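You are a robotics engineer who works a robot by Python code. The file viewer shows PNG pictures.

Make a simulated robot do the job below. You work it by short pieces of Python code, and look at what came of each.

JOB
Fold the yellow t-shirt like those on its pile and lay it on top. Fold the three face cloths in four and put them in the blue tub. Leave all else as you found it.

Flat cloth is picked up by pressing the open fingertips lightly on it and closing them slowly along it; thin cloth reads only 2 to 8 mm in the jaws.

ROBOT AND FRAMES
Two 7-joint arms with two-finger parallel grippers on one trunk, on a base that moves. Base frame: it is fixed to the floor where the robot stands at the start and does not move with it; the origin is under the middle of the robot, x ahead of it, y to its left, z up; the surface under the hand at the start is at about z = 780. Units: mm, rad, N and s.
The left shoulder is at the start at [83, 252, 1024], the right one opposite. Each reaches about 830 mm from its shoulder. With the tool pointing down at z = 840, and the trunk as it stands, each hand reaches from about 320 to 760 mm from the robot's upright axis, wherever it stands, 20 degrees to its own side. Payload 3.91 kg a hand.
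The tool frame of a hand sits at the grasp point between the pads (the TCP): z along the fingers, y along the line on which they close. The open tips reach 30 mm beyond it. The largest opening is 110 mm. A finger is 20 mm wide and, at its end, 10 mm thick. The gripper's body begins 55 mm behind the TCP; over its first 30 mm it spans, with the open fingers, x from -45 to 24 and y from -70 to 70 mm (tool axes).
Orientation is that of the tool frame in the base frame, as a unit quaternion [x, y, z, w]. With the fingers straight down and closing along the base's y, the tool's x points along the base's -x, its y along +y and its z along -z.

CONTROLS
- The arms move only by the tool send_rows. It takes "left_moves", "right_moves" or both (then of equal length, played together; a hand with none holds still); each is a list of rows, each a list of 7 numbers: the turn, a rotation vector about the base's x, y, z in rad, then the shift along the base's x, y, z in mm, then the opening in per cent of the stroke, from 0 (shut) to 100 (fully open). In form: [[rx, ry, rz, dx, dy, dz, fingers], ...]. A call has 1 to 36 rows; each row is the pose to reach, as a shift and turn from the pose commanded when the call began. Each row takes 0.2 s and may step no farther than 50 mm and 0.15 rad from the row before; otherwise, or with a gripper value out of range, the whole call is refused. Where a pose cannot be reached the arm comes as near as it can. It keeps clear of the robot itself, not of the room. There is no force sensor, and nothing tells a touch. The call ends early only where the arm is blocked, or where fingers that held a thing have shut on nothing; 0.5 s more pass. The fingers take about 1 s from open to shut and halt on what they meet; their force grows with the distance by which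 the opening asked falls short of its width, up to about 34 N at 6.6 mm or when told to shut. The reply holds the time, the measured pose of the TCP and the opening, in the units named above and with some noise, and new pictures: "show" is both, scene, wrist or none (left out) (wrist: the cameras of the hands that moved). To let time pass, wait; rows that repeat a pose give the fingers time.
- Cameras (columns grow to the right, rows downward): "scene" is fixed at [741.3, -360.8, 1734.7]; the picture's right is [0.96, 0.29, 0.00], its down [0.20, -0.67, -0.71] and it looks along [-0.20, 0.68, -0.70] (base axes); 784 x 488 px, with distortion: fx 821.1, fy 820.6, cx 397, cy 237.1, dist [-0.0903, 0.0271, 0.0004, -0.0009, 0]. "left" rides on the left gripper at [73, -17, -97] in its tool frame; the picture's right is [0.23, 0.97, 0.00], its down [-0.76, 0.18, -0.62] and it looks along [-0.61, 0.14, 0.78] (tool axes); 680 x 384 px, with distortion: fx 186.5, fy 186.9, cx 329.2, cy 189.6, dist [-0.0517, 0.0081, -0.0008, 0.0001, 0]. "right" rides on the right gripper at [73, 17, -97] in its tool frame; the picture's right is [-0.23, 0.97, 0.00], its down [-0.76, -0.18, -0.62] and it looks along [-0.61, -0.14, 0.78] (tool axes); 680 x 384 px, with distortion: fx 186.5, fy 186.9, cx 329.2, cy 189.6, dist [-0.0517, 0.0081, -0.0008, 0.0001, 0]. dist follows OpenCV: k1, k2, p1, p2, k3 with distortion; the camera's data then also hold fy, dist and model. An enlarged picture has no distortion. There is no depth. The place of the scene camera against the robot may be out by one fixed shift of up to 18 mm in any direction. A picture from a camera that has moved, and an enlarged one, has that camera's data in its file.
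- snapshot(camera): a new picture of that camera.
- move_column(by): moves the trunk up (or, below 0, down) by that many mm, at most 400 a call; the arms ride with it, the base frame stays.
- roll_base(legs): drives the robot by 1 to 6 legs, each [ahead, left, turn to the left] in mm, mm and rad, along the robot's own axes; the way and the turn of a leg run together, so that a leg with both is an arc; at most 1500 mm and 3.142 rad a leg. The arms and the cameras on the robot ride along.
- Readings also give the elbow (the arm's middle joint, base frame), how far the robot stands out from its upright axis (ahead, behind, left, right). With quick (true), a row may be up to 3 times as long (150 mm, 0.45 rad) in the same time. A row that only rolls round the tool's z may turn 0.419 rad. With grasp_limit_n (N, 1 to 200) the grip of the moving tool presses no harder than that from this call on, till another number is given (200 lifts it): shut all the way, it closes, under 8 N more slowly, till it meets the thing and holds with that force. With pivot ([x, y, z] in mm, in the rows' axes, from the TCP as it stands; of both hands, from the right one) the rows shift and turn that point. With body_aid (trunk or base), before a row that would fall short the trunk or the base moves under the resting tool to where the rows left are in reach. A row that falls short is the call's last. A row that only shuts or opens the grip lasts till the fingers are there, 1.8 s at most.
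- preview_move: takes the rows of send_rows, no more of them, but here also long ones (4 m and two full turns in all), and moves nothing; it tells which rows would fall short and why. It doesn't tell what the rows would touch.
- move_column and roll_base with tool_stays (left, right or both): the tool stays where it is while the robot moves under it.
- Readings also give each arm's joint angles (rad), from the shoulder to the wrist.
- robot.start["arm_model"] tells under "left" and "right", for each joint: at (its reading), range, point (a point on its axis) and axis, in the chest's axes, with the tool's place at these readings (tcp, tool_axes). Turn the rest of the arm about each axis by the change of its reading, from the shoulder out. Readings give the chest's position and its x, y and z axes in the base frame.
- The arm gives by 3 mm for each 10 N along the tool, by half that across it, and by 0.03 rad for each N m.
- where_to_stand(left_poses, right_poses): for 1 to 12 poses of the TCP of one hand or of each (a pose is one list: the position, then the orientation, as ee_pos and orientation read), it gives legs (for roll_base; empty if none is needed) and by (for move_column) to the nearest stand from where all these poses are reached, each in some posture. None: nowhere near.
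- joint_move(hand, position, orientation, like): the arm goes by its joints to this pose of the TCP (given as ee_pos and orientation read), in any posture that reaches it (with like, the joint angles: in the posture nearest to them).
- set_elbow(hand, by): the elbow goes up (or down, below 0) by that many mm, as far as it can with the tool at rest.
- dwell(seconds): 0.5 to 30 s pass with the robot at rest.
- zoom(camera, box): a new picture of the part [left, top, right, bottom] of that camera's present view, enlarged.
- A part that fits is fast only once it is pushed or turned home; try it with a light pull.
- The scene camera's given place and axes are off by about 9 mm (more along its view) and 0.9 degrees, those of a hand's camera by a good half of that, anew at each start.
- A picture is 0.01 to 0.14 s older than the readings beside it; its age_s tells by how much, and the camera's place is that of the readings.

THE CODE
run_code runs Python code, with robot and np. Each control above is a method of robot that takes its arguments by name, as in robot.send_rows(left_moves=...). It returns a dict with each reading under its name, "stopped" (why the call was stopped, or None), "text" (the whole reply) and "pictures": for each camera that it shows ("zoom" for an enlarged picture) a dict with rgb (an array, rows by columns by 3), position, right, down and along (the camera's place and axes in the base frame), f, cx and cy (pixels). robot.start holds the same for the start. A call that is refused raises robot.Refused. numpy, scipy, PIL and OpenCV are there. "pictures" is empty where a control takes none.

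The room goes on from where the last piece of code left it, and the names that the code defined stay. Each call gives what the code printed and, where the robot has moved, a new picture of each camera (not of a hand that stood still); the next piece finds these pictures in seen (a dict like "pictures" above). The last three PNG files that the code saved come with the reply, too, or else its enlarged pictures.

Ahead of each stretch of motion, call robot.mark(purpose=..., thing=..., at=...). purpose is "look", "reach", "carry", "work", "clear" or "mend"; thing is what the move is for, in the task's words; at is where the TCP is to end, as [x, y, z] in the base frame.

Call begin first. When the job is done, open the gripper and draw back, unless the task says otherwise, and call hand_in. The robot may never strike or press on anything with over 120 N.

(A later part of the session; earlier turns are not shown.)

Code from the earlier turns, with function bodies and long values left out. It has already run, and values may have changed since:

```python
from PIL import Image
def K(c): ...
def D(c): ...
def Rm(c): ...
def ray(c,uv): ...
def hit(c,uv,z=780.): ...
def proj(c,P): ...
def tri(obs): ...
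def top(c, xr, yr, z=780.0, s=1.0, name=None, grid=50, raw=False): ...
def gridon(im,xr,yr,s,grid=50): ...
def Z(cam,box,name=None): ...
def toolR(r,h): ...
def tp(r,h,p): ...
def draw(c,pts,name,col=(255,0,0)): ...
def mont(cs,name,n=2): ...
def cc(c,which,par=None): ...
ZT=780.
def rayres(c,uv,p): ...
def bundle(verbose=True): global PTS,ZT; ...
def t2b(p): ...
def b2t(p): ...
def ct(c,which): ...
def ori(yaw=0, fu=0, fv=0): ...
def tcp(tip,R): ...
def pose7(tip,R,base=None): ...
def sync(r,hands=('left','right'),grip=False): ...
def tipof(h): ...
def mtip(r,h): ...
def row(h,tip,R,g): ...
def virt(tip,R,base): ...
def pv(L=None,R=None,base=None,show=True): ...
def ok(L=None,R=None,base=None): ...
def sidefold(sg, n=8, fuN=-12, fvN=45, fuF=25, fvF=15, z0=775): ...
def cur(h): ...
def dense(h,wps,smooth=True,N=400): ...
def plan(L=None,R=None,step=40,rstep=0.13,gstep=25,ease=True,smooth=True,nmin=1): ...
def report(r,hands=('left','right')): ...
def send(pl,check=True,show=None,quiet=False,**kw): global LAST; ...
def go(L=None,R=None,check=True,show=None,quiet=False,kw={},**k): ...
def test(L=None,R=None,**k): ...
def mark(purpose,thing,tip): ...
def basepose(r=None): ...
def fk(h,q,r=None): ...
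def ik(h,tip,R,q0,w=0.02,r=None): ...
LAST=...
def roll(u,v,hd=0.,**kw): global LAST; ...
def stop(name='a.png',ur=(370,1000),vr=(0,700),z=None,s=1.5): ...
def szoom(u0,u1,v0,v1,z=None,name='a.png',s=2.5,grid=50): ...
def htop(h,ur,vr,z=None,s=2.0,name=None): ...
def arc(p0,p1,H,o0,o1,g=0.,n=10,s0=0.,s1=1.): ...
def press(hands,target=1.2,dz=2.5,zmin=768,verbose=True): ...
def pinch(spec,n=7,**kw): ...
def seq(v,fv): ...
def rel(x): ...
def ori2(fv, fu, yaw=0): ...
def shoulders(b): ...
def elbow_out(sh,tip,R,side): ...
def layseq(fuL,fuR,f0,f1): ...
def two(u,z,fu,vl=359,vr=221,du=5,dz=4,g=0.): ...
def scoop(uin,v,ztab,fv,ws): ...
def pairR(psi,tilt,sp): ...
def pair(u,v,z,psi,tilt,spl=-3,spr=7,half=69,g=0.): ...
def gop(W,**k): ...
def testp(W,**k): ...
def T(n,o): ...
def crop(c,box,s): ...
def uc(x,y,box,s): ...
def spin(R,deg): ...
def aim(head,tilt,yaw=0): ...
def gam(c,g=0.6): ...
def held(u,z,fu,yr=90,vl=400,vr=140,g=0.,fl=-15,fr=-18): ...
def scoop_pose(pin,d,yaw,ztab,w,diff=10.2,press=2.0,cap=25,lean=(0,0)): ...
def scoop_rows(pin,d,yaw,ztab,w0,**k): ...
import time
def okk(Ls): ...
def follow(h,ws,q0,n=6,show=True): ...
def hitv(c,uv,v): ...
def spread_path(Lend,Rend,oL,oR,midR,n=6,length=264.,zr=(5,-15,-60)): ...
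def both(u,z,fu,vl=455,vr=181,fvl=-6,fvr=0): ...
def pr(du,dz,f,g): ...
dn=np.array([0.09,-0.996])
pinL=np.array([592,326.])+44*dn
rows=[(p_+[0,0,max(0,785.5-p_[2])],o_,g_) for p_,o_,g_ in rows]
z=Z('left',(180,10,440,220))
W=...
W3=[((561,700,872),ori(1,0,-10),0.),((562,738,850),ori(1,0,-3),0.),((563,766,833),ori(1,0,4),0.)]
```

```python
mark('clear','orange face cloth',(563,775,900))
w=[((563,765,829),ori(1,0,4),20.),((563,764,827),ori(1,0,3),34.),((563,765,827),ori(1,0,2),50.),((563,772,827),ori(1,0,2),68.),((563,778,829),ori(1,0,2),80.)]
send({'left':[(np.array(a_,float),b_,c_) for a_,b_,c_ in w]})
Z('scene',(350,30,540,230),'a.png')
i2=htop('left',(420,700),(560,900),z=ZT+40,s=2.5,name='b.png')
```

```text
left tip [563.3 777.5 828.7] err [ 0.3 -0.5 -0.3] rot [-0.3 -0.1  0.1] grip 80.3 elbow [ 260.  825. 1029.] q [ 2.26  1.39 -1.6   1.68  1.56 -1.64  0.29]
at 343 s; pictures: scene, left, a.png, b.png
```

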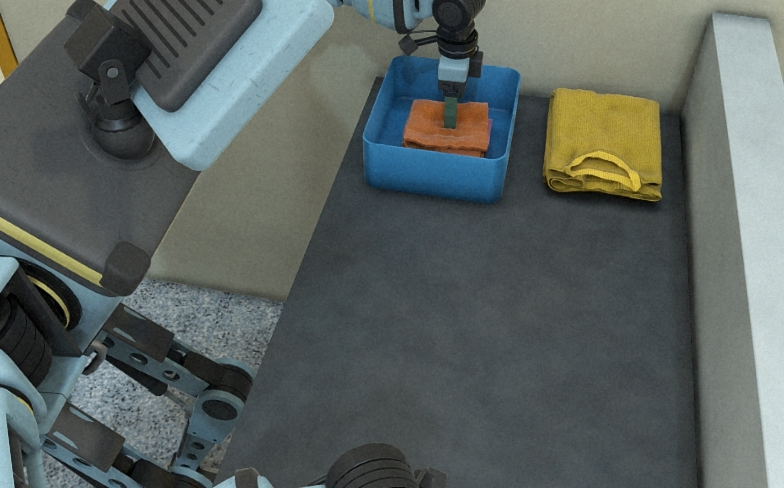

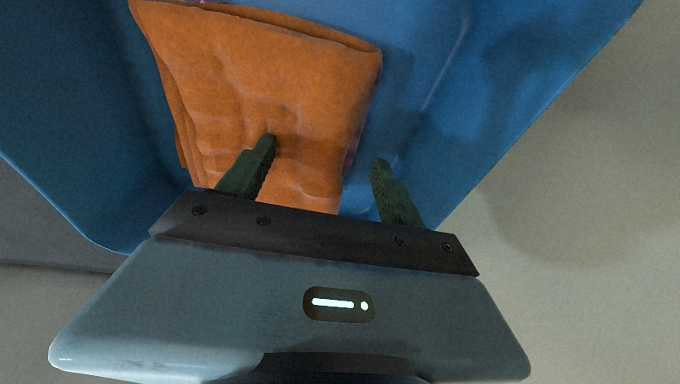

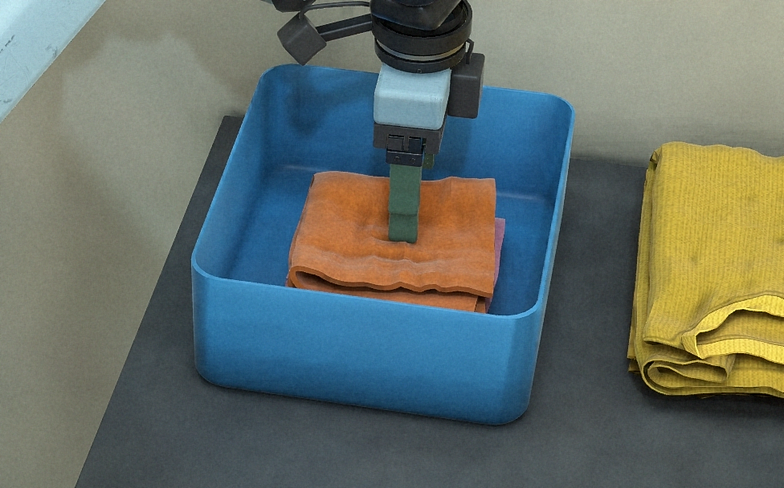

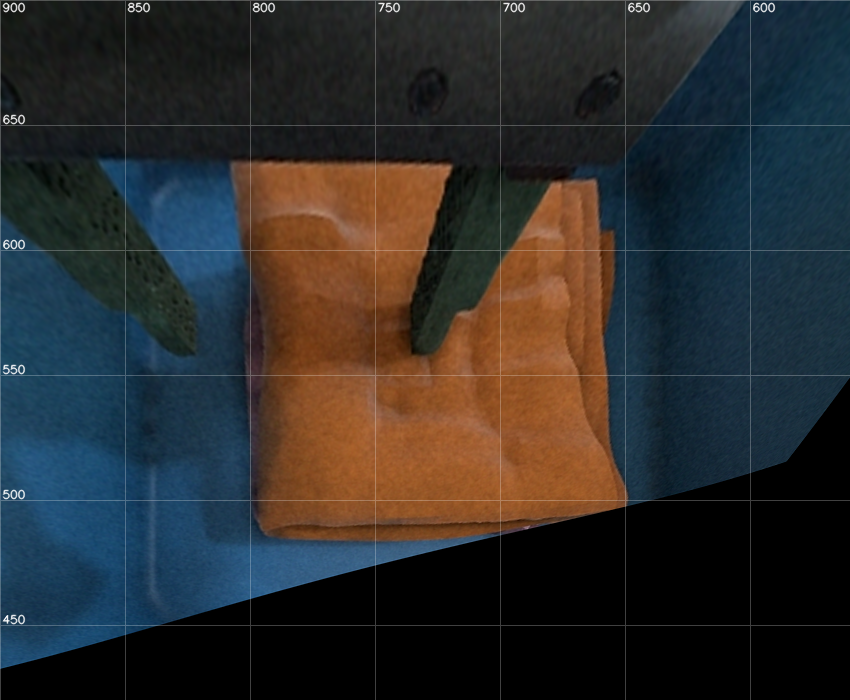

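```python
mark('work','orange face cloth',(606,731,835))
o18=ori(1,0,18)
go(L=[((575,772,848),ori(1,0,9),80.),((600,754,852),o18,80.),((606,751,835),o18,80.)],step=20)
send({'left':[(np.array([606,751-s,835.]),o18,80.) for s in(5,11,17,19)]})
Z('scene',(350,30,540,230),'a.png')
i2=htop('left',(420,700),(560,900),z=ZT+40,s=2.5,name='b.png')
```

```text
left tip [606.8 750.9 835. ] err [ 0.8 -0.1 -0. ] rot [-0.   0.   0.1] grip 80.3 elbow [ 322.  802. 1042.] q [ 2.34  1.19 -1.72  1.7   1.36 -1.72  0.49]
left tip [606.6 731.6 835.1] err [ 0.6 -0.4  0.1] rot [-0.1 -0.1 -0.1] grip 80.2 elbow [ 329.  799. 1043.] q [ 2.34  1.17 -1.71  1.73  1.37 -1.73  0.55]
at 345 s; pictures: scene, left, a.png, b.png
```

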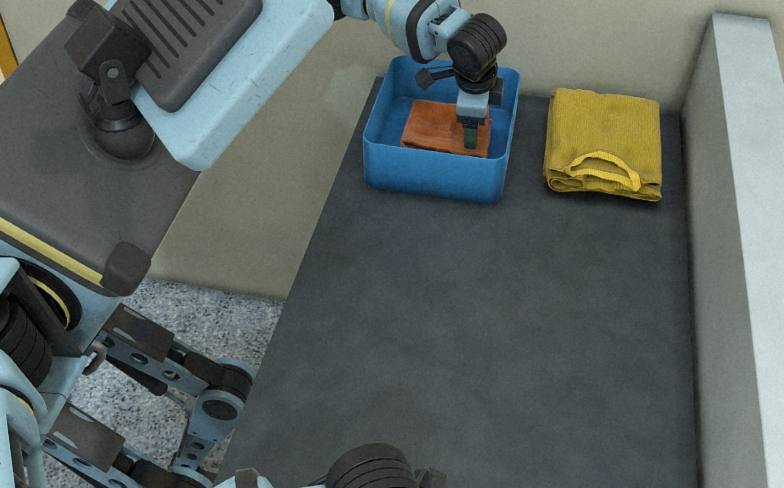

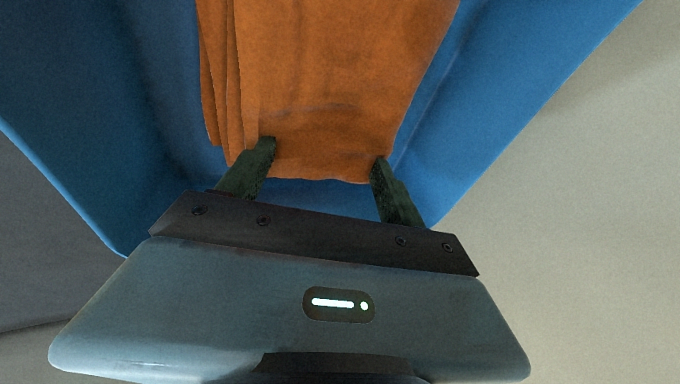

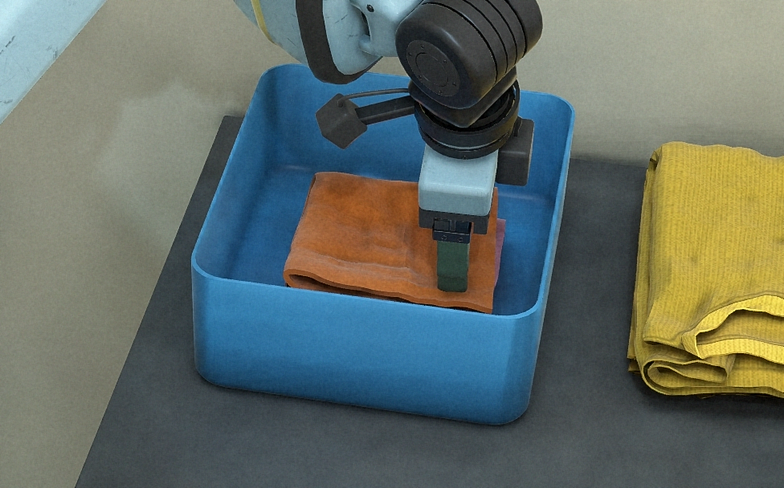

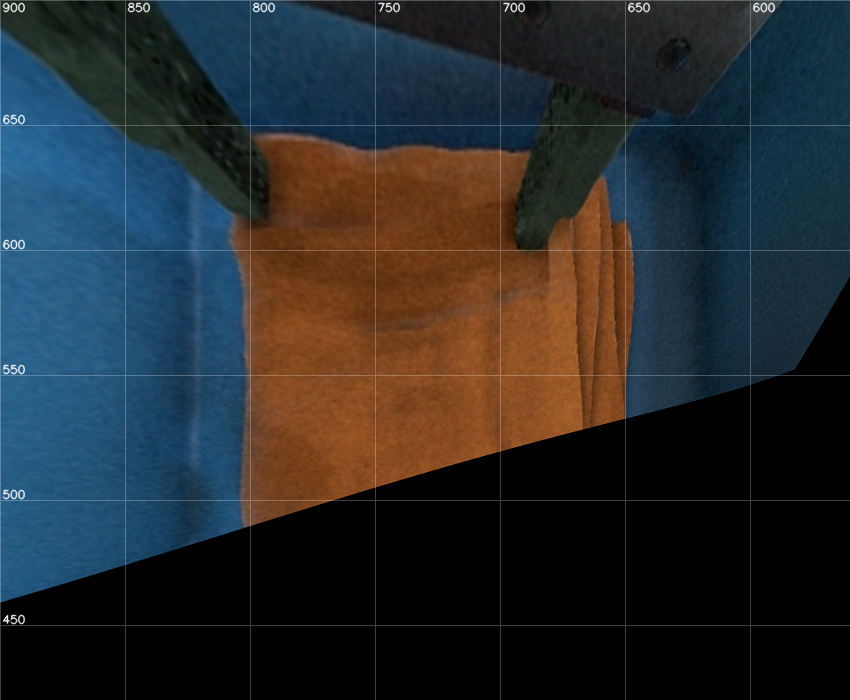

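```python
zt1=Z('right',(265,120,415,240),'a.png'); zt2=Z('right',(270,130,340,185),'b.png')
```

```text
at 345 s; pictures: a.png, b.png
```

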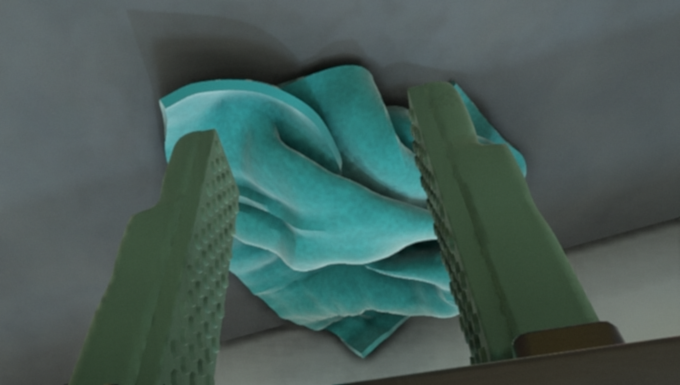

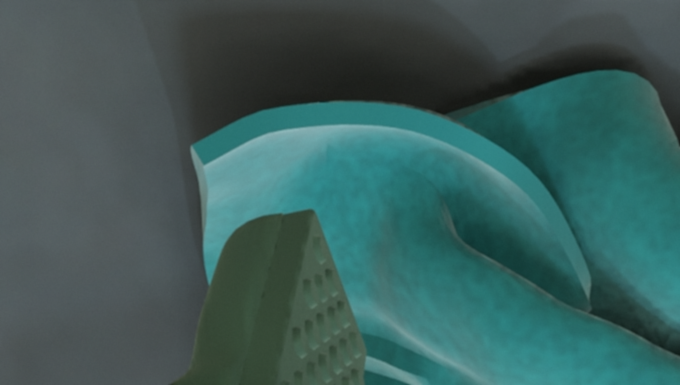

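```python
ct1=ct(zt2,'right')
for uv in((192,147),(203,165),(340,102),(330,127),(208,280)): print(uv,[hit(ct1,uv,z).round() for z in(800,810,820)])
dT=np.array([-0.05,-1.0]); eT=np.array([1.0,-0.05]); pinT=np.array([610,-212.])+11*eT+22*dT
so=scoop_pose(pinT,dT,177,784,36,diff=40,cap=40,press=-6); pre=so[0]-45*so[1][:,2]; print(so[0],pre)
Wl=[((606,738,880),ori(1,0,14),66.),((620,690,985),ori(-10,8,0),50.),((635,540,1030),aim(-70,42),40.),((628,385,1018),aim(-92,72),34.)]
Wr=[((660,-160,912),ori(255,6,-13),44.),((645,-160,895),ori(228,2,-23),41.),((632,-168,868),ori(200,0,-33),38.),(pre,so[1],36.)]
q=follow('left',Wl,LAST['left_joint angles'],n=3); q=follow('right',Wr,LAST['right_joint angles'],n=3)
pl=test(L=Wl,R=Wr,step=42,rstep=0.145)
```

```text
(192, 147) [array([ 611., -213.,  800.]), array([ 614., -207.,  810.]), array([ 616., -201.,  820.])]
(203, 165) [array([ 612., -218.,  800.]), array([ 614., -212.,  810.]), array([ 617., -206.,  820.])]
(340, 102) [array([ 642., -212.,  800.]), array([ 644., -207.,  810.]), array([ 645., -201.,  820.])]
(330, 127) [array([ 639., -217.,  800.]), array([ 640., -211.,  810.]), array([ 641., -205.,  820.])]
(208, 280) [array([ 602., -245.,  800.]), array([ 605., -238.,  810.]), array([ 608., -231.,  820.])]
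[ 620.58857981 -220.77840377  804.78411502] [ 622.03304748 -191.88905049  839.25611496]
[606 738 880] [ 2.41  1.18 -1.66  1.68  1.45 -1.8   0.46] err 0.0 elbow [ 323.  801. 1054.]
[620 690 985] [ 2.54  1.14 -1.51  1.6   1.68 -1.84  0.29] err 0.0 elbow [ 326.  795. 1082.]
[ 635  540 1030] [ 2.35  1.14 -1.28  1.66  2.13 -1.42 -0.61] err 0.0 elbow [ 333.  795. 1058.]
[ 628  385 1018] [ 2.    0.94 -1.14  1.68  2.51 -1.09 -1.02] err 0.0 elbow [389. 758. 996.]
[ 660 -160  912] [ 2.38  1.02 -1.54  1.64 -1.7   1.81 -0.72] err 0.0 elbow [ 379. -268. 1062.]
[ 645 -160  895] [ 2.35  0.98 -1.59  1.7  -1.79  1.92 -0.18] err 0.0 elbow [ 393. -258. 1058.]
[ 632 -168  868] [ 2.29  0.95 -1.64  1.76 -1.92  2.    0.38] err 0.0 elbow [ 401. -253. 1045.]
[ 622. -192.  839.] [ 2.26  0.96 -1.72  1.78 -2.01  2.01  0.79] err 0.0 elbow [ 399. -255. 1034.]
19 rows: every row is in reach
at 345 s; pictures: scene
```

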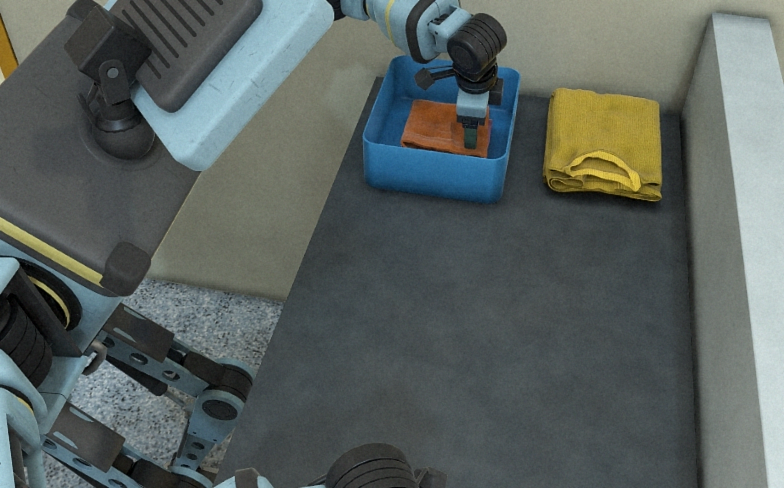

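```python
mark('reach','teal face cloth',so[0])
go(L=Wl,R=Wr,step=42,rstep=0.145)
zt3=Z('right',(250,70,430,220),'a.png')
px=proj(ct(robot.snapshot(camera='left')['pictures']['left'],'left'),[(615,-215,806)])[0]; print(px)
zt4=Z('left',(px[0]-55,max(0,px[1]-31),px[0]+55,max(0,px[1]-31)+62)); Image.fromarray(gam(zt4,0.55)['rgb']).save('b.png')
```

```text
left tip [ 628.7  384.6 1018.1] err [ 0.7 -0.4  0.1] rot [-0.3  0.1 -0.2] grip 34.2 elbow [ 389.  759. 1004.] q [ 2.05  0.95 -1.2   1.67  2.56 -1.08 -1.05]
right tip [ 622.9 -191.9  838.8] err [ 0.8 -0.  -0.4] rot [ 0.   0.1 -0.3] grip 37.4 elbow [ 402. -246. 1074.] q [ 2.47  0.92 -2.01  1.77 -1.88  1.87  0.85]
[332.86814904  63.03464861]
at 350 s; pictures: scene, right, left, a.png, b.png
```

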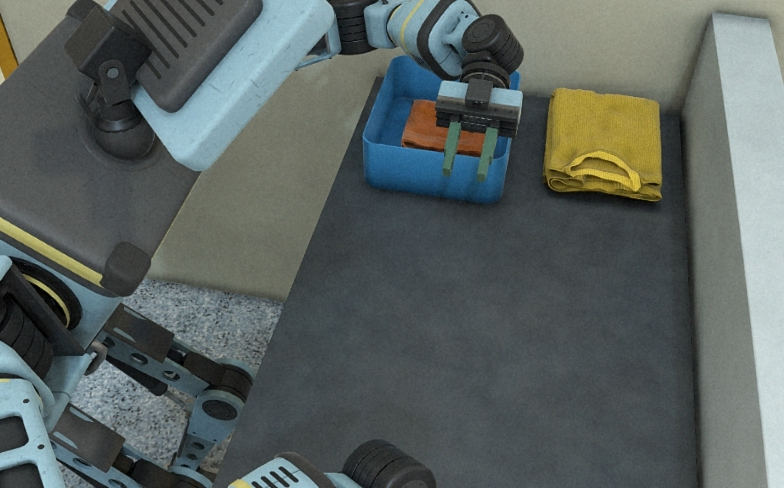

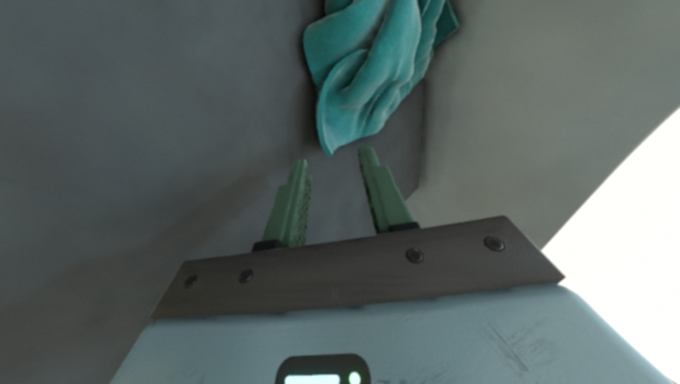

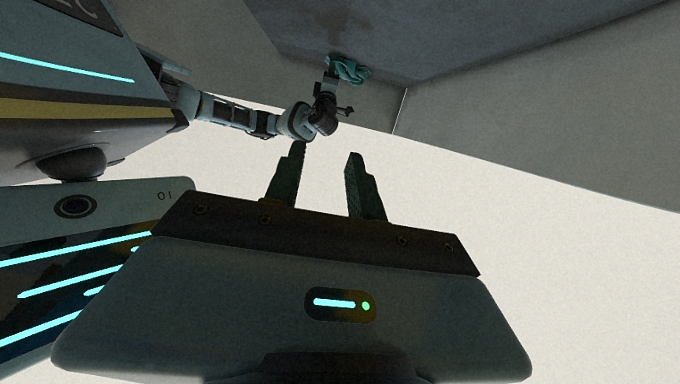

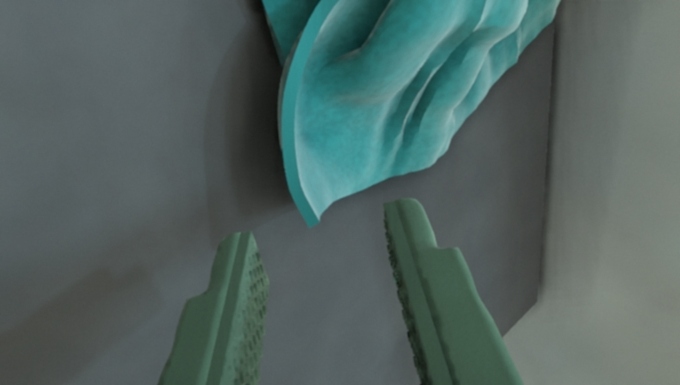

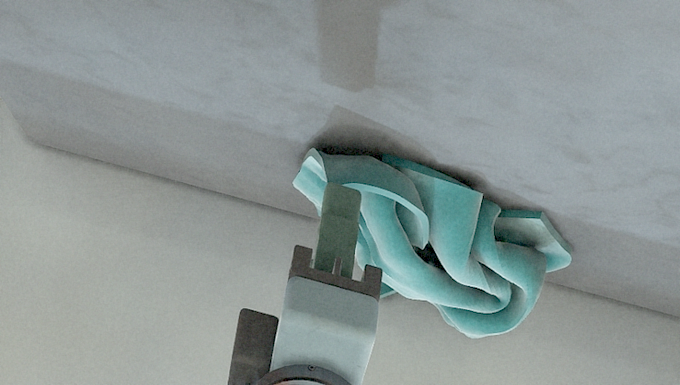

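```python
ct3=ct(zt3,'right'); Rt,Ro,_=cur('right')
pc,e=tri([(ct1,(197,156)),(ct3,(314,223))]); print(pc.round(1),e,'tool',(Ro.T@(pc-Rt)).round(1))
for uv in((288,150),(290,90),(345,197),(390,178),(435,165)):
    print(uv,[(hit(ct3,uv,z).round(), (Ro.T@(hit(ct3,uv,z)-Rt)).round()) for z in(795,805,815)])
```

```text
[ 615.2 -207.4  814.8] [0.8, 0.8] tool [-6.  -3.6 28.9]
(288, 150) [(array([ 635., -219.,  795.]), array([14., -8., 51.])), (array([ 639., -213.,  805.]), array([18., -7., 39.])), (array([ 643., -207.,  815.]), array([22., -5., 28.]))]
(290, 90) [(array([ 653., -227.,  795.]), array([32., -3., 56.])), (array([ 656., -221.,  805.]), array([35., -1., 44.])), (array([ 659., -214.,  815.]), array([38., -0., 32.]))]
(345, 197) [(array([ 604., -239.,  795.]), array([-16.,   9.,  65.])), (array([ 610., -232.,  805.]), array([-10.,   9.,  52.])), (array([ 617., -224.,  815.]), array([-4.,  9., 39.]))]
(390, 178) [(array([ 599., -266.,  795.]), array([-20.,  30.,  83.])), (array([ 605., -257.,  805.]), array([-13.,  28.,  69.])), (array([ 612., -248.,  815.]), array([-7., 27., 55.]))]
(435, 165) [(array([ 590., -297.,  795.]), array([-27.,  53., 102.])), (array([ 597., -285.,  805.]), array([-20.,  51.,  87.])), (array([ 605., -274.,  815.]), array([-13.,  48.,  72.]))]
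at 350 s; pictures: none, as the robot has not moved
```

```python
tgt=pc+Ro@np.array([8.5,4.5,20.]); print(tgt); t0=tipof('right')
w=[(t0+(tgt-t0)*s,Ro,g) for s,g in((0.2,30.),(0.55,26.),(0.85,25.),(1.0,25.))]+[(tgt,Ro,25.),(tgt,Ro,13.),(tgt,Ro,0.),(tgt,Ro,0.)]
send({'right':w})
z=Z('right',(250,70,430,220),'a.png')
```

```text
[ 622.87383098 -224.09505532  802.38470692]
right tip [ 623.2 -224.2  802. ] err [ 0.3 -0.1 -0.4] rot [-0.   0.2 -0.3] grip 0.0 elbow [ 393. -258. 1057.] q [ 2.41  0.97 -2.04  1.74 -1.96  1.79  0.81]
at 352 s; pictures: scene, right, a.png
```

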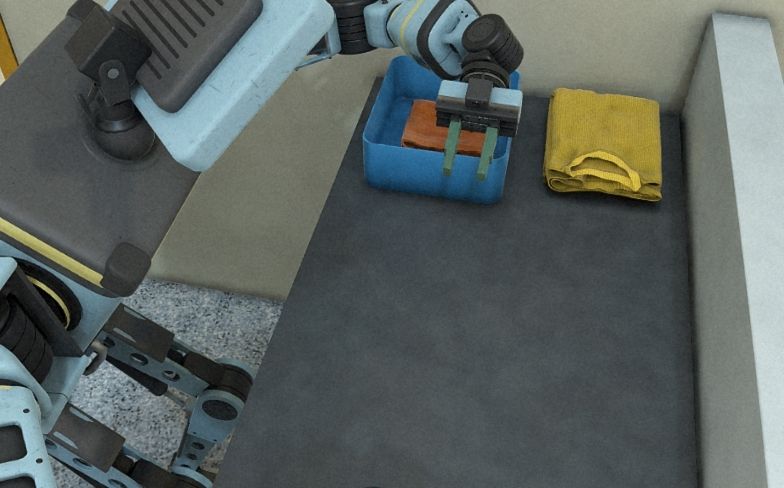

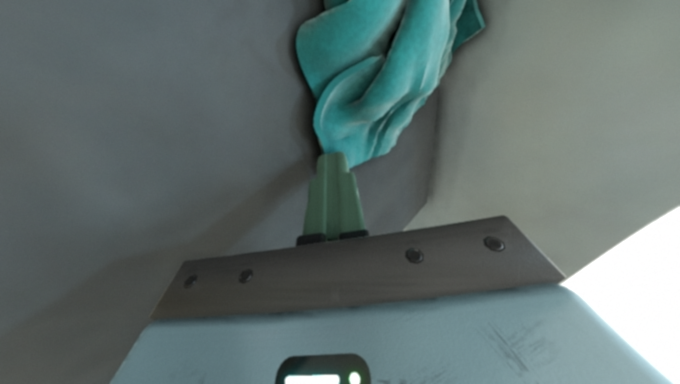

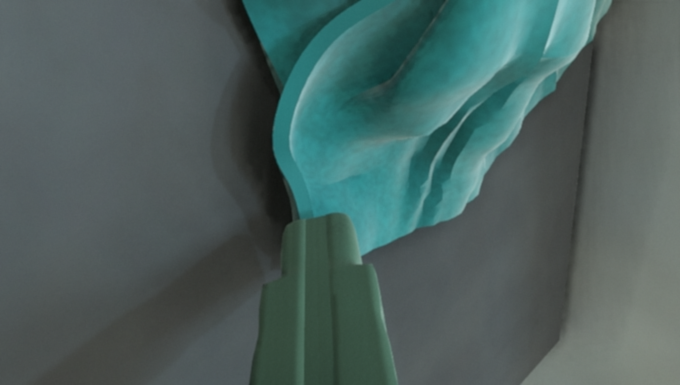

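```python
zt5=z; zt6=Z('left',(px[0]-35,max(0,px[1]-22),px[0]+35,max(0,px[1]-22)+42)); Image.fromarray(gam(zt6,0.55)['rgb']).save('b.png')
zt7=Z('right',(290,100,390,190),'a.png')
cl4=ct(zt4,'left'); T('corner via left',[(ct1,(197,156)),(ct3,(314,223)),(cl4,(312,152))]); T('l+3',[(ct3,(314,223)),(cl4,(312,152))])
print(ct1['position'],ct3['position'],ct(zt7,'right')['position'])
```

```text
corner via left [ 598. -226.  785.] [9.3, 2.4, 7.2]
l+3 [ 592. -229.  784.] [1.9, 1.9]
[ 668.80281129  -79.89309846 1029.72403059] [ 696.64364956 -130.19302174  939.30505201] [ 696.95018272 -162.35974314  902.30740797]
at 352 s; pictures: b.png, a.png
```

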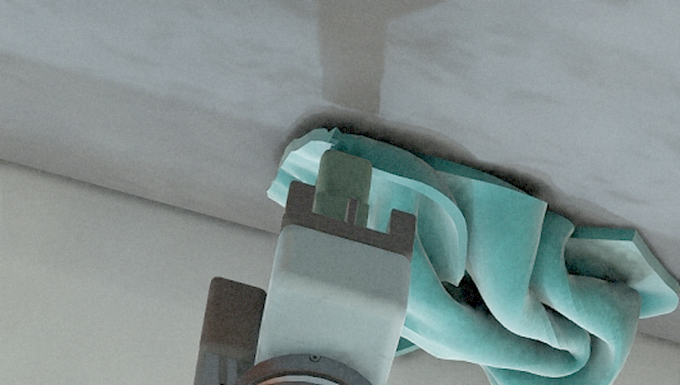

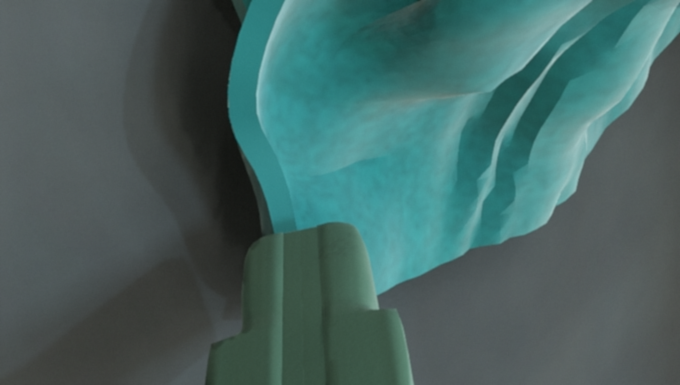

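```python
mark('mend','teal face cloth',tgt)
t1=tipof('right')-22*Ro[:,2]
go(R=[(t1,Ro,38.)],step=14,gstep=16)
zt8=Z('right',(280,100,400,200),'a.png')
zt9=Z('left',(px[0]-35,max(0,px[1]-22),px[0]+35,max(0,px[1]-22)+42)); Image.fromarray(gam(zt9,0.55)['rgb']).save('b.png')
```

```text
right tip [ 624.5 -210.1  819.5] err [ 0.9 -0.1  0.3] rot [ 0.   0.1 -0.3] grip 37.7 elbow [ 397. -254. 1063.] q [ 2.43  0.95 -2.02  1.75 -1.93  1.83  0.82]
at 353 s; pictures: scene, right, a.png, b.png
```

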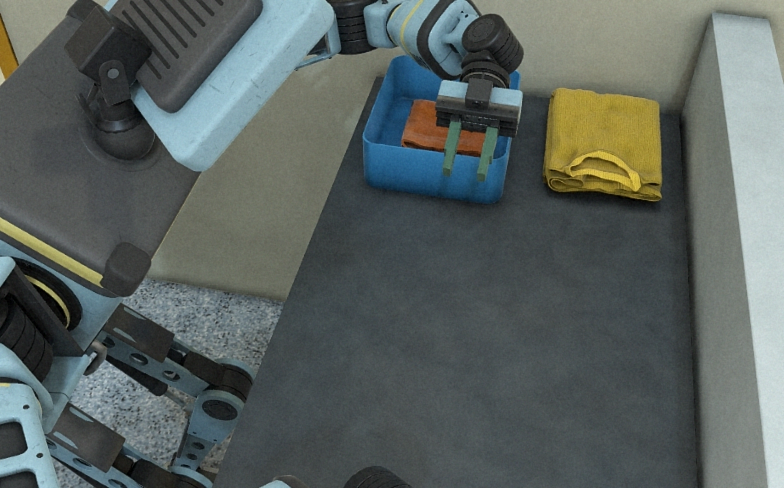

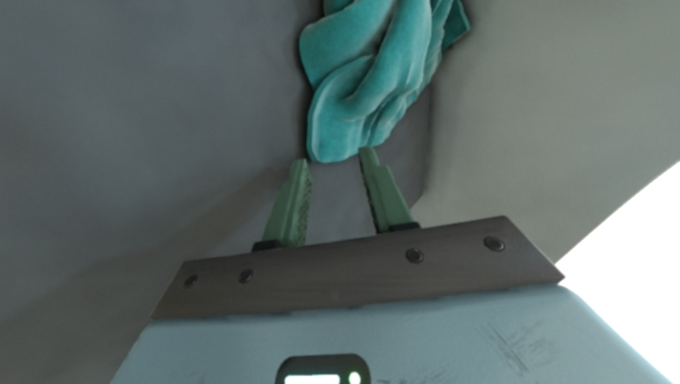

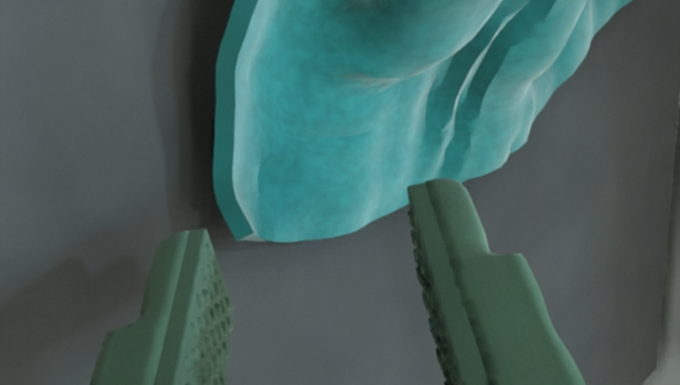

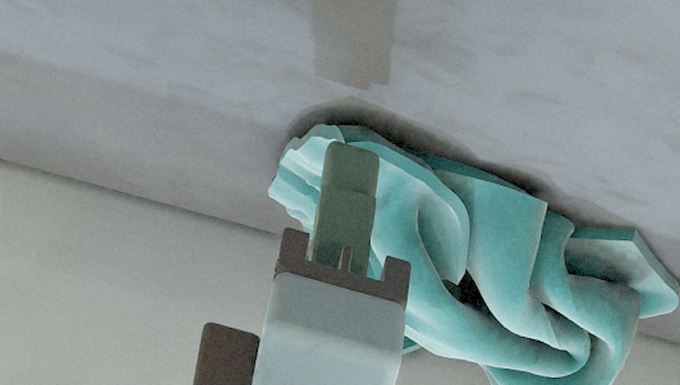

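```python
c8=ct(zt8,'right'); c9=ct(zt9,'left'); Rt,Ro,_=cur('right')
print('ty',Ro[:,1].round(2))
for sgn in(1,-1):
    f=Rt+Ro@np.array([0,sgn*28.5,0]); print(sgn,f.round(),proj(c9,[f]).round())
f=Rt+Ro@np.array([0,-28.5,0]); off=proj(c9,[f])[0]-np.array([354,144]); print('off',off)
pc,e=tri([(c8,(243,239)),(c9,np.array([340,132])+off)]); print(pc.round(1),e,'tool',(Ro.T@(pc-Rt)).round(1))
for uv in((243,239),(222,190),(225,80),(300,241),(360,230)):
    print(uv,[hit(c8,uv,z).round() for z in(790,797,804)])
```

```text
ty [-0.04 -0.76  0.64]
1 [ 622. -232.  838.] [[343. 313.]]
-1 [ 625. -188.  801.] [[376. 181.]]
off [22.07588946 36.66406179]
[ 618.4 -211.5  792.4] [0.2, 0.2] tool [ -5.1 -15.9  21.7]
(243, 239) [array([ 617., -213.,  790.]), array([ 621., -209.,  797.]), array([ 625., -206.,  804.])]
(222, 190) [array([ 630., -212.,  790.]), array([ 634., -209.,  797.]), array([ 637., -205.,  804.])]
(225, 80) [array([ 651., -222.,  790.]), array([ 653., -218.,  797.]), array([ 656., -214.,  804.])]
(300, 241) [array([ 607., -227.,  790.]), array([ 612., -223.,  797.]), array([ 617., -219.,  804.])]
(360, 230) [array([ 599., -246.,  790.]), array([ 604., -241.,  797.]), array([ 609., -236.,  804.])]
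at 353 s; pictures: none, as the robot has not moved
```

```python
dT=np.array([-0.03,-1.0]); pinT=np.array([627.5,-238.])
s0=scoop_pose(pinT,dT,178,784,42,diff=16,cap=32,press=1.0); print(s0[0])
go(R=[(s0[0]+[0,2,10],s0[1],42.),(s0[0],s0[1],42.)],step=14,rstep=0.13)
z=Z('right',(280,100,400,200),'a.png')
```

```text
[ 628.09210465 -218.26317848  791.85106383]
right tip [ 628.3 -217.8  793.4] err [0.2 0.5 1.5] rot [-0.  -0.3 -0.3] grip 40.6 elbow [ 360. -282. 1052.] q [ 2.41  1.09 -1.95  1.68 -1.77  1.59  0.64]
at 354 s; pictures: scene, right, a.png
```

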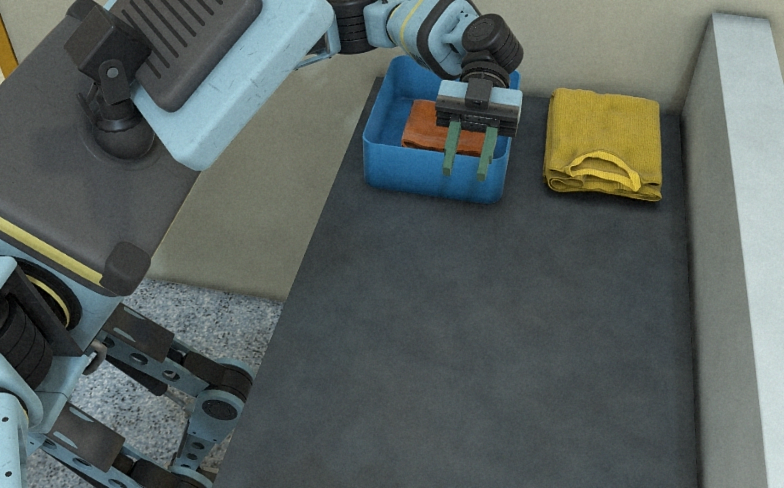

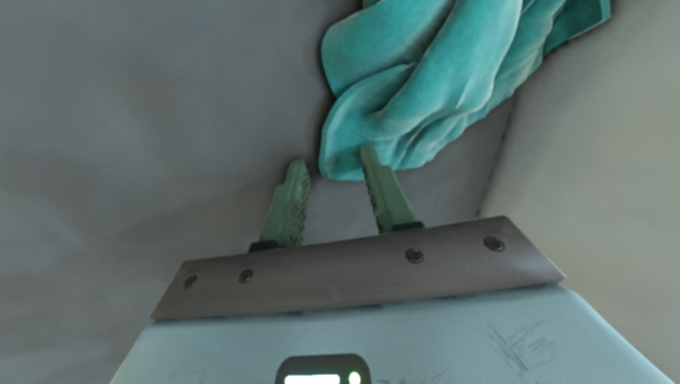

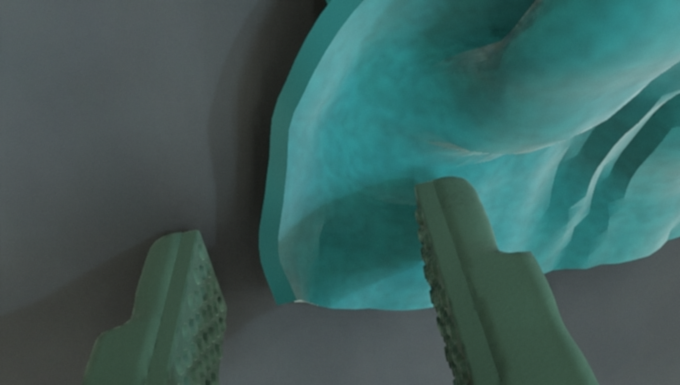

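```python
rows=scoop_rows(pinT+[-2,0],dT,178,784.5,42,diff=16,cap=32,press=1.2)
send({'right':rows},check=False)
z=Z('right',(280,100,400,200),'a.png')
```

```text
right tip [ 625.7 -233.   789.1] err [0.1 0.3 0.2] rot [-0.1  0.  -0. ] grip 2.6 elbow [ 374. -273. 1051.] q [ 2.4   1.04 -2.    1.71 -1.92  1.68  0.72]
at 357 s; pictures: scene, right, a.png
```

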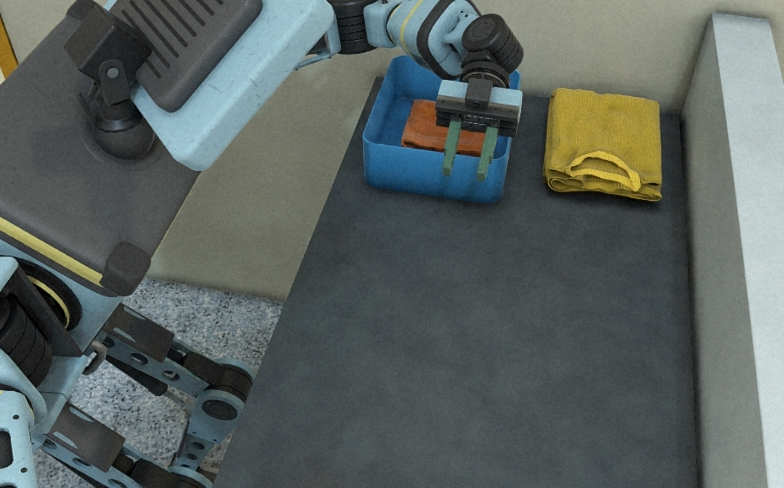

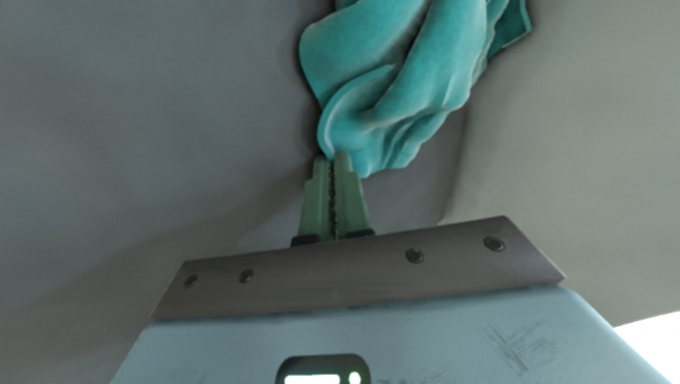

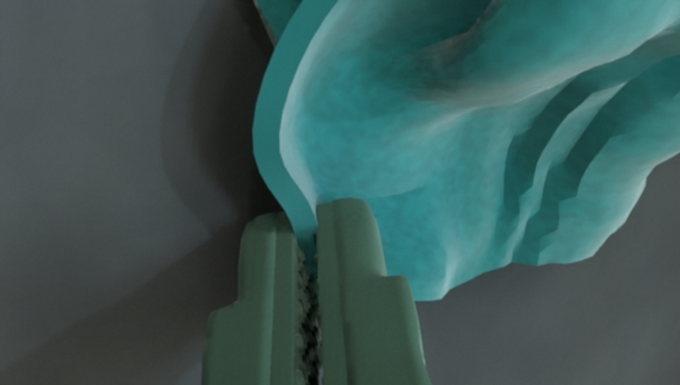

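```python
W=[((628,-222,860),ori(182,0,-22),0.),((640,-175,1000),ori(205,12,0),0.),((648,-85,1165),aim(10,28,245),0.),((650,50,1248),aim(30,40,300),0.),((650,170,1262),aim(45,45,358),0.)]
q=follow('right',W,LAST['right_joint angles'],n=4)
mark('work','teal face cloth',(650,170,1262))
go(R=W,step=34,rstep=0.145)
```

```text
[ 628 -222  860] [ 2.52  1.1  -1.9   1.69 -1.74  1.74  0.52] err 0.0 elbow [ 355. -283. 1072.]
[ 640 -175 1000] [ 2.7   1.14 -1.68  1.61 -1.43  1.74  0.05] err 0.0 elbow [ 331. -289. 1102.]
[ 648  -85 1165] [ 2.88  0.93 -1.5   1.51 -1.39  1.78 -0.66] err 0.0 elbow [ 353. -248. 1167.]
[ 650   50 1248] [ 2.87  0.71 -1.32  1.42 -1.33  1.65 -1.74] err 0.0 elbow [ 388. -193. 1202.]
[ 650  170 1262] [ 2.79  0.5  -1.2   1.35 -1.32  1.53 -2.83] err 0.0 elbow [ 427. -134. 1206.]
NOT SENT: right hand would fall short: row 28 (row 28: joint 1, 6 at its end (1 is at the shoulder); short by 10.0 mm and 4.52 rad; another posture of the arm reaches the last pose; with body_aid the robot looks for a place from which the rows are in reach)
Traceback (most recent call last):
  File "code174", line 5, in <module>
    go(R=W,step=34,rstep=0.145)
    ~~^^^^^^^^^^^^^^^^^^^^^^^^^
  File "code13", line 49, in go
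    def go(L=None,R=None,check=True,show=None,quiet=False,kw={},**k): return send(plan(L,R,**k),check,show,quiet,**kw)
                                                                             ~~~~^^^^^^^^^^^^^^^^^^^^^^^^^^^^^^^^^^^^^
  File "code13", line 40, in send
    if not p['text'].startswith('every row'): print('NOT SENT:',p['text']); raise RuntimeError('preview')
                                                                            ^^^^^^^^^^^^^^^^^^^^^^^^^^^^^
RuntimeError: preview
at 357 s; pictures: scene
```

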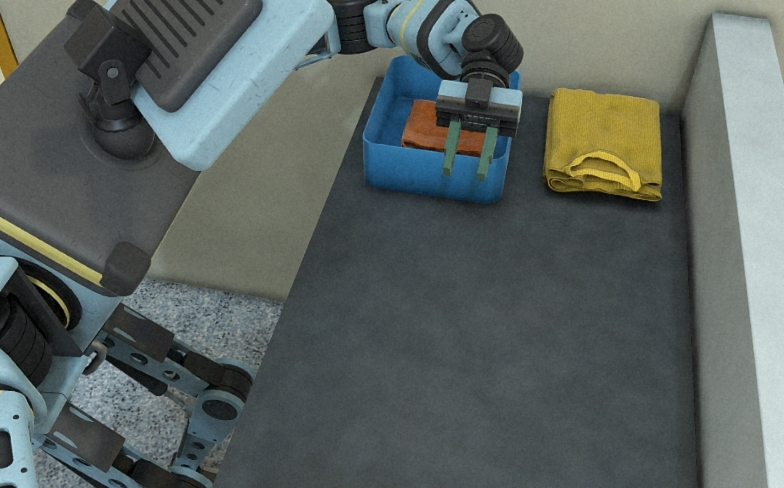

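```python
pl=plan(R=W,step=34,rstep=0.145); n=len(pl['right']); k=n//2; print(n)
send({'right':pl['right'][:k]}); send({'right':pl['right'][k:]})
```

```text
32
right tip [ 649.3  -55.  1192.2] err [ 0.6 -0.3 -0.1] rot [ 0.4  0.  -0.2] grip 2.5 elbow [ 370. -235. 1168.] q [ 2.82  0.87 -1.35  1.5  -1.43  1.8  -0.91]
right tip [ 650.8  169.9 1261.9] err [ 0.8 -0.1 -0.1] rot [ 0.3  0.1 -0.3] grip 2.5 elbow [ 441. -126. 1191.] q [ 2.71  0.47 -1.06  1.35 -1.42  1.61 -2.8 ]
at 364 s; pictures: scene, right
```

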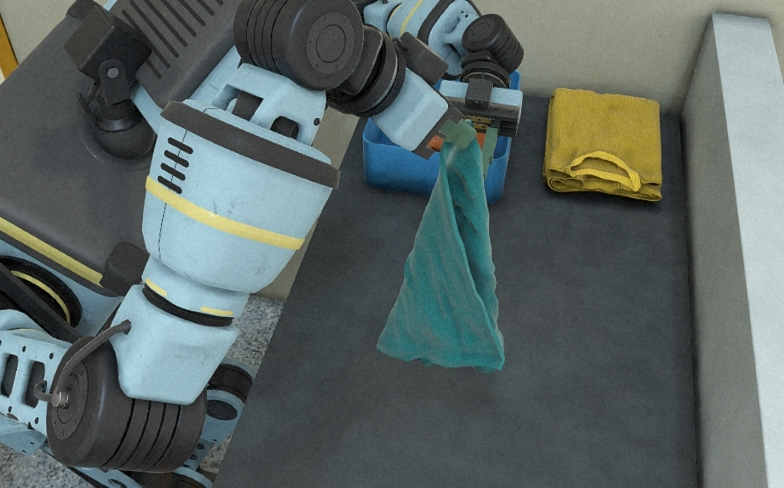

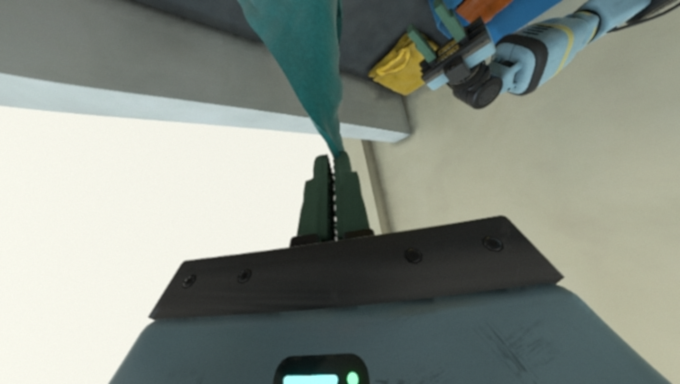

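```python
time.sleep(2.5)
zs=Z('scene',(340,110,560,400),'a.png'); zl=Z('left',(220,20,460,230)); Image.fromarray(gam(zl,0.55)['rgb']).save('b.png'); z2=Z('scene',(410,105,510,195),'c.png')
```

```text
at 367 s; pictures: a.png, b.png, c.png
```

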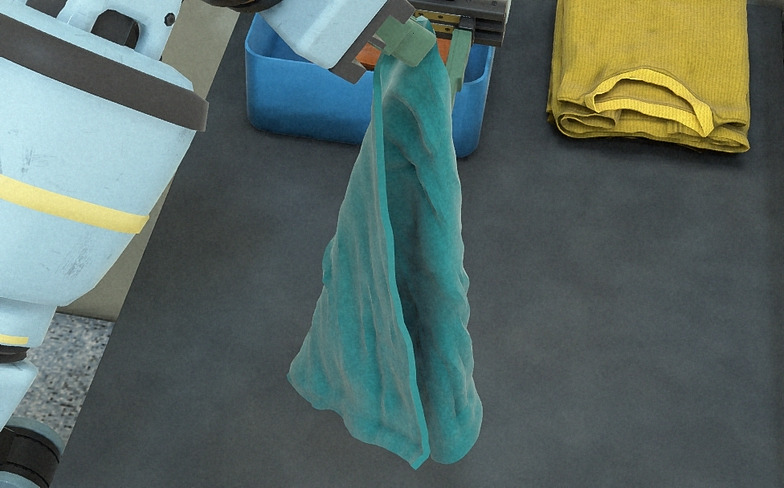

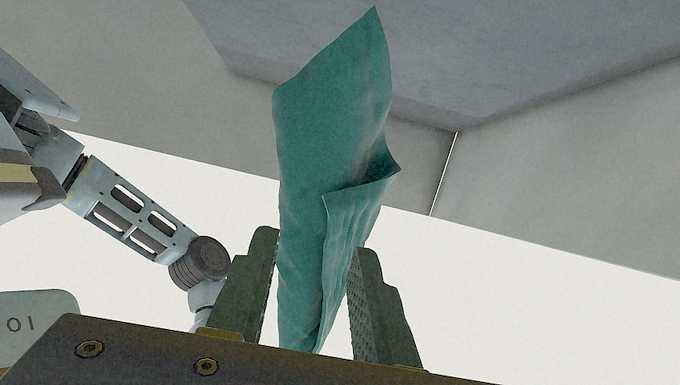

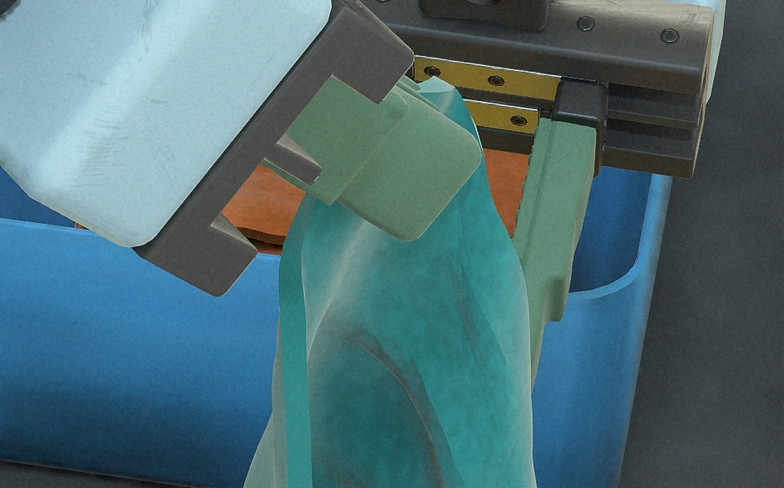

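```python
zl=Z('left',(290,70,390,170)); Image.fromarray(gam(zl,0.55)['rgb']).save('b.png'); zs=Z('scene',(360,290,530,400),'a.png')
```

```text
at 367 s; pictures: b.png, a.png
```

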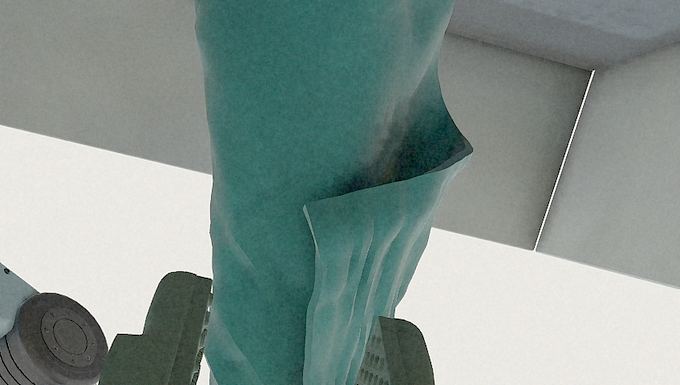

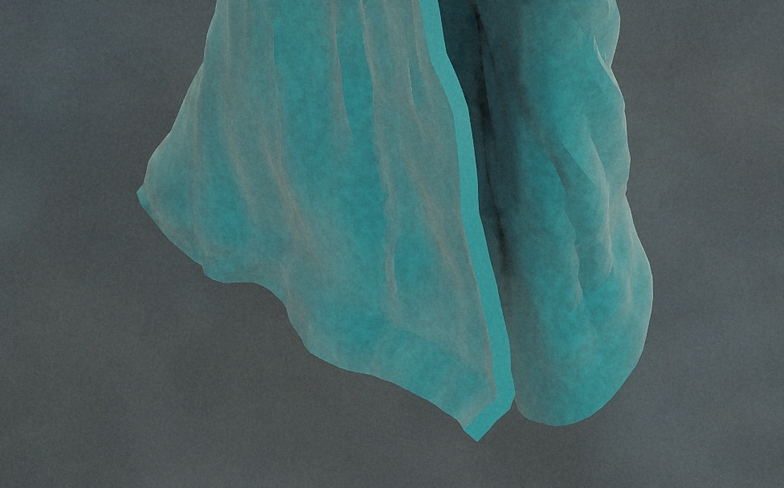

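```python
clB=ct(zl,'left'); G=tipof('right'); cs=ct(zs,'scene')
for nm,uv,rg in(('B',(305,207),range(190,300,15)),('lobe',(470,150),range(270,400,20))):
    d_=ray(clB,uv)
    for s_ in rg: p=clB['position']+s_*d_; print(nm,s_,p.round(),np.linalg.norm(p-G).round(),'r',np.linalg.norm((p-G)[:2]).round(), proj(cs,[p]).round())
for v in(60,80,100,120): p=hitv(cs,(478,440),v); print('A',p.round(),np.linalg.norm(p-G).round())
```

```text
B 190 [628. 344. 991.] 323.0 r 175.0 [[ 432. -346.]]
B 205 [629. 329. 992.] 314.0 r 161.0 [[ 427. -311.]]
B 220 [630. 314. 992.] 307.0 r 146.0 [[ 421. -275.]]
B 235 [630. 299. 992.] 300.0 r 131.0 [[ 415. -239.]]
B 250 [631. 284. 992.] 294.0 r 116.0 [[ 409. -202.]]
B 265 [632. 269. 992.] 288.0 r 101.0 [[ 403. -164.]]
B 280 [632. 254. 993.] 283.0 r 86.0 [[ 396. -125.]]
B 295 [633. 239. 993.] 278.0 r 71.0 [[390. -86.]]
lobe 270 [683. 273. 962.] 319.0 r 108.0 [[580. -70.]]
lobe 290 [688. 253. 960.] 316.0 r 92.0 [[587. -12.]]
lobe 310 [692. 234. 958.] 314.0 r 77.0 [[595.  47.]]
lobe 330 [697. 215. 956.] 313.0 r 65.0 [[602. 109.]]
lobe 350 [702. 195. 954.] 313.0 r 58.0 [[610. 171.]]
lobe 370 [706. 176. 952.] 315.0 r 57.0 [[618. 236.]]
lobe 390 [711. 157. 950.] 318.0 r 62.0 [[627. 302.]]
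A [ 682.   60. 1018.] 270.0
A [681.  80. 989.] 289.0
A [680. 100. 959.] 312.0
A [679. 120. 930.] 337.0
at 367 s; pictures: none, as the robot has not moved
```

```python
Wr=[((645,170,1262),aim(27,45,358),0.),((640,170,1262),aim(10,45,358),0.)]
Wl=[((648,372,1021),aim(-86,73),34.),((666,350,1024),aim(-80,74),34.)]
mark('reach','teal face cloth',(686,240,998))
go(L=Wl,R=Wr,rstep=0.085)
time.sleep(3)
zl2=Z('left',(270,70,410,200)); Image.fromarray(gam(zl2,0.55)['rgb']).save('b.png'); zs2=Z('scene',(390,200,560,400),'a.png')
```

```text
left tip [ 666.3  349.8 1023.4] err [ 0.3 -0.2 -0.6] rot [0.  0.1 0. ] grip 34.2 elbow [ 400.  750. 1008.] q [ 2.07  0.91 -1.24  1.73  2.41 -0.8  -0.87]
right tip [ 640.6  169.8 1261.6] err [ 0.6 -0.2 -0.4] rot [-0.1  0.  -0.1] grip 2.5 elbow [ 423.  -96. 1233.] q [ 2.86  0.38 -1.23  1.44 -1.64  1.76 -2.18]
at 371 s; pictures: scene, right, left, b.png, a.png
```

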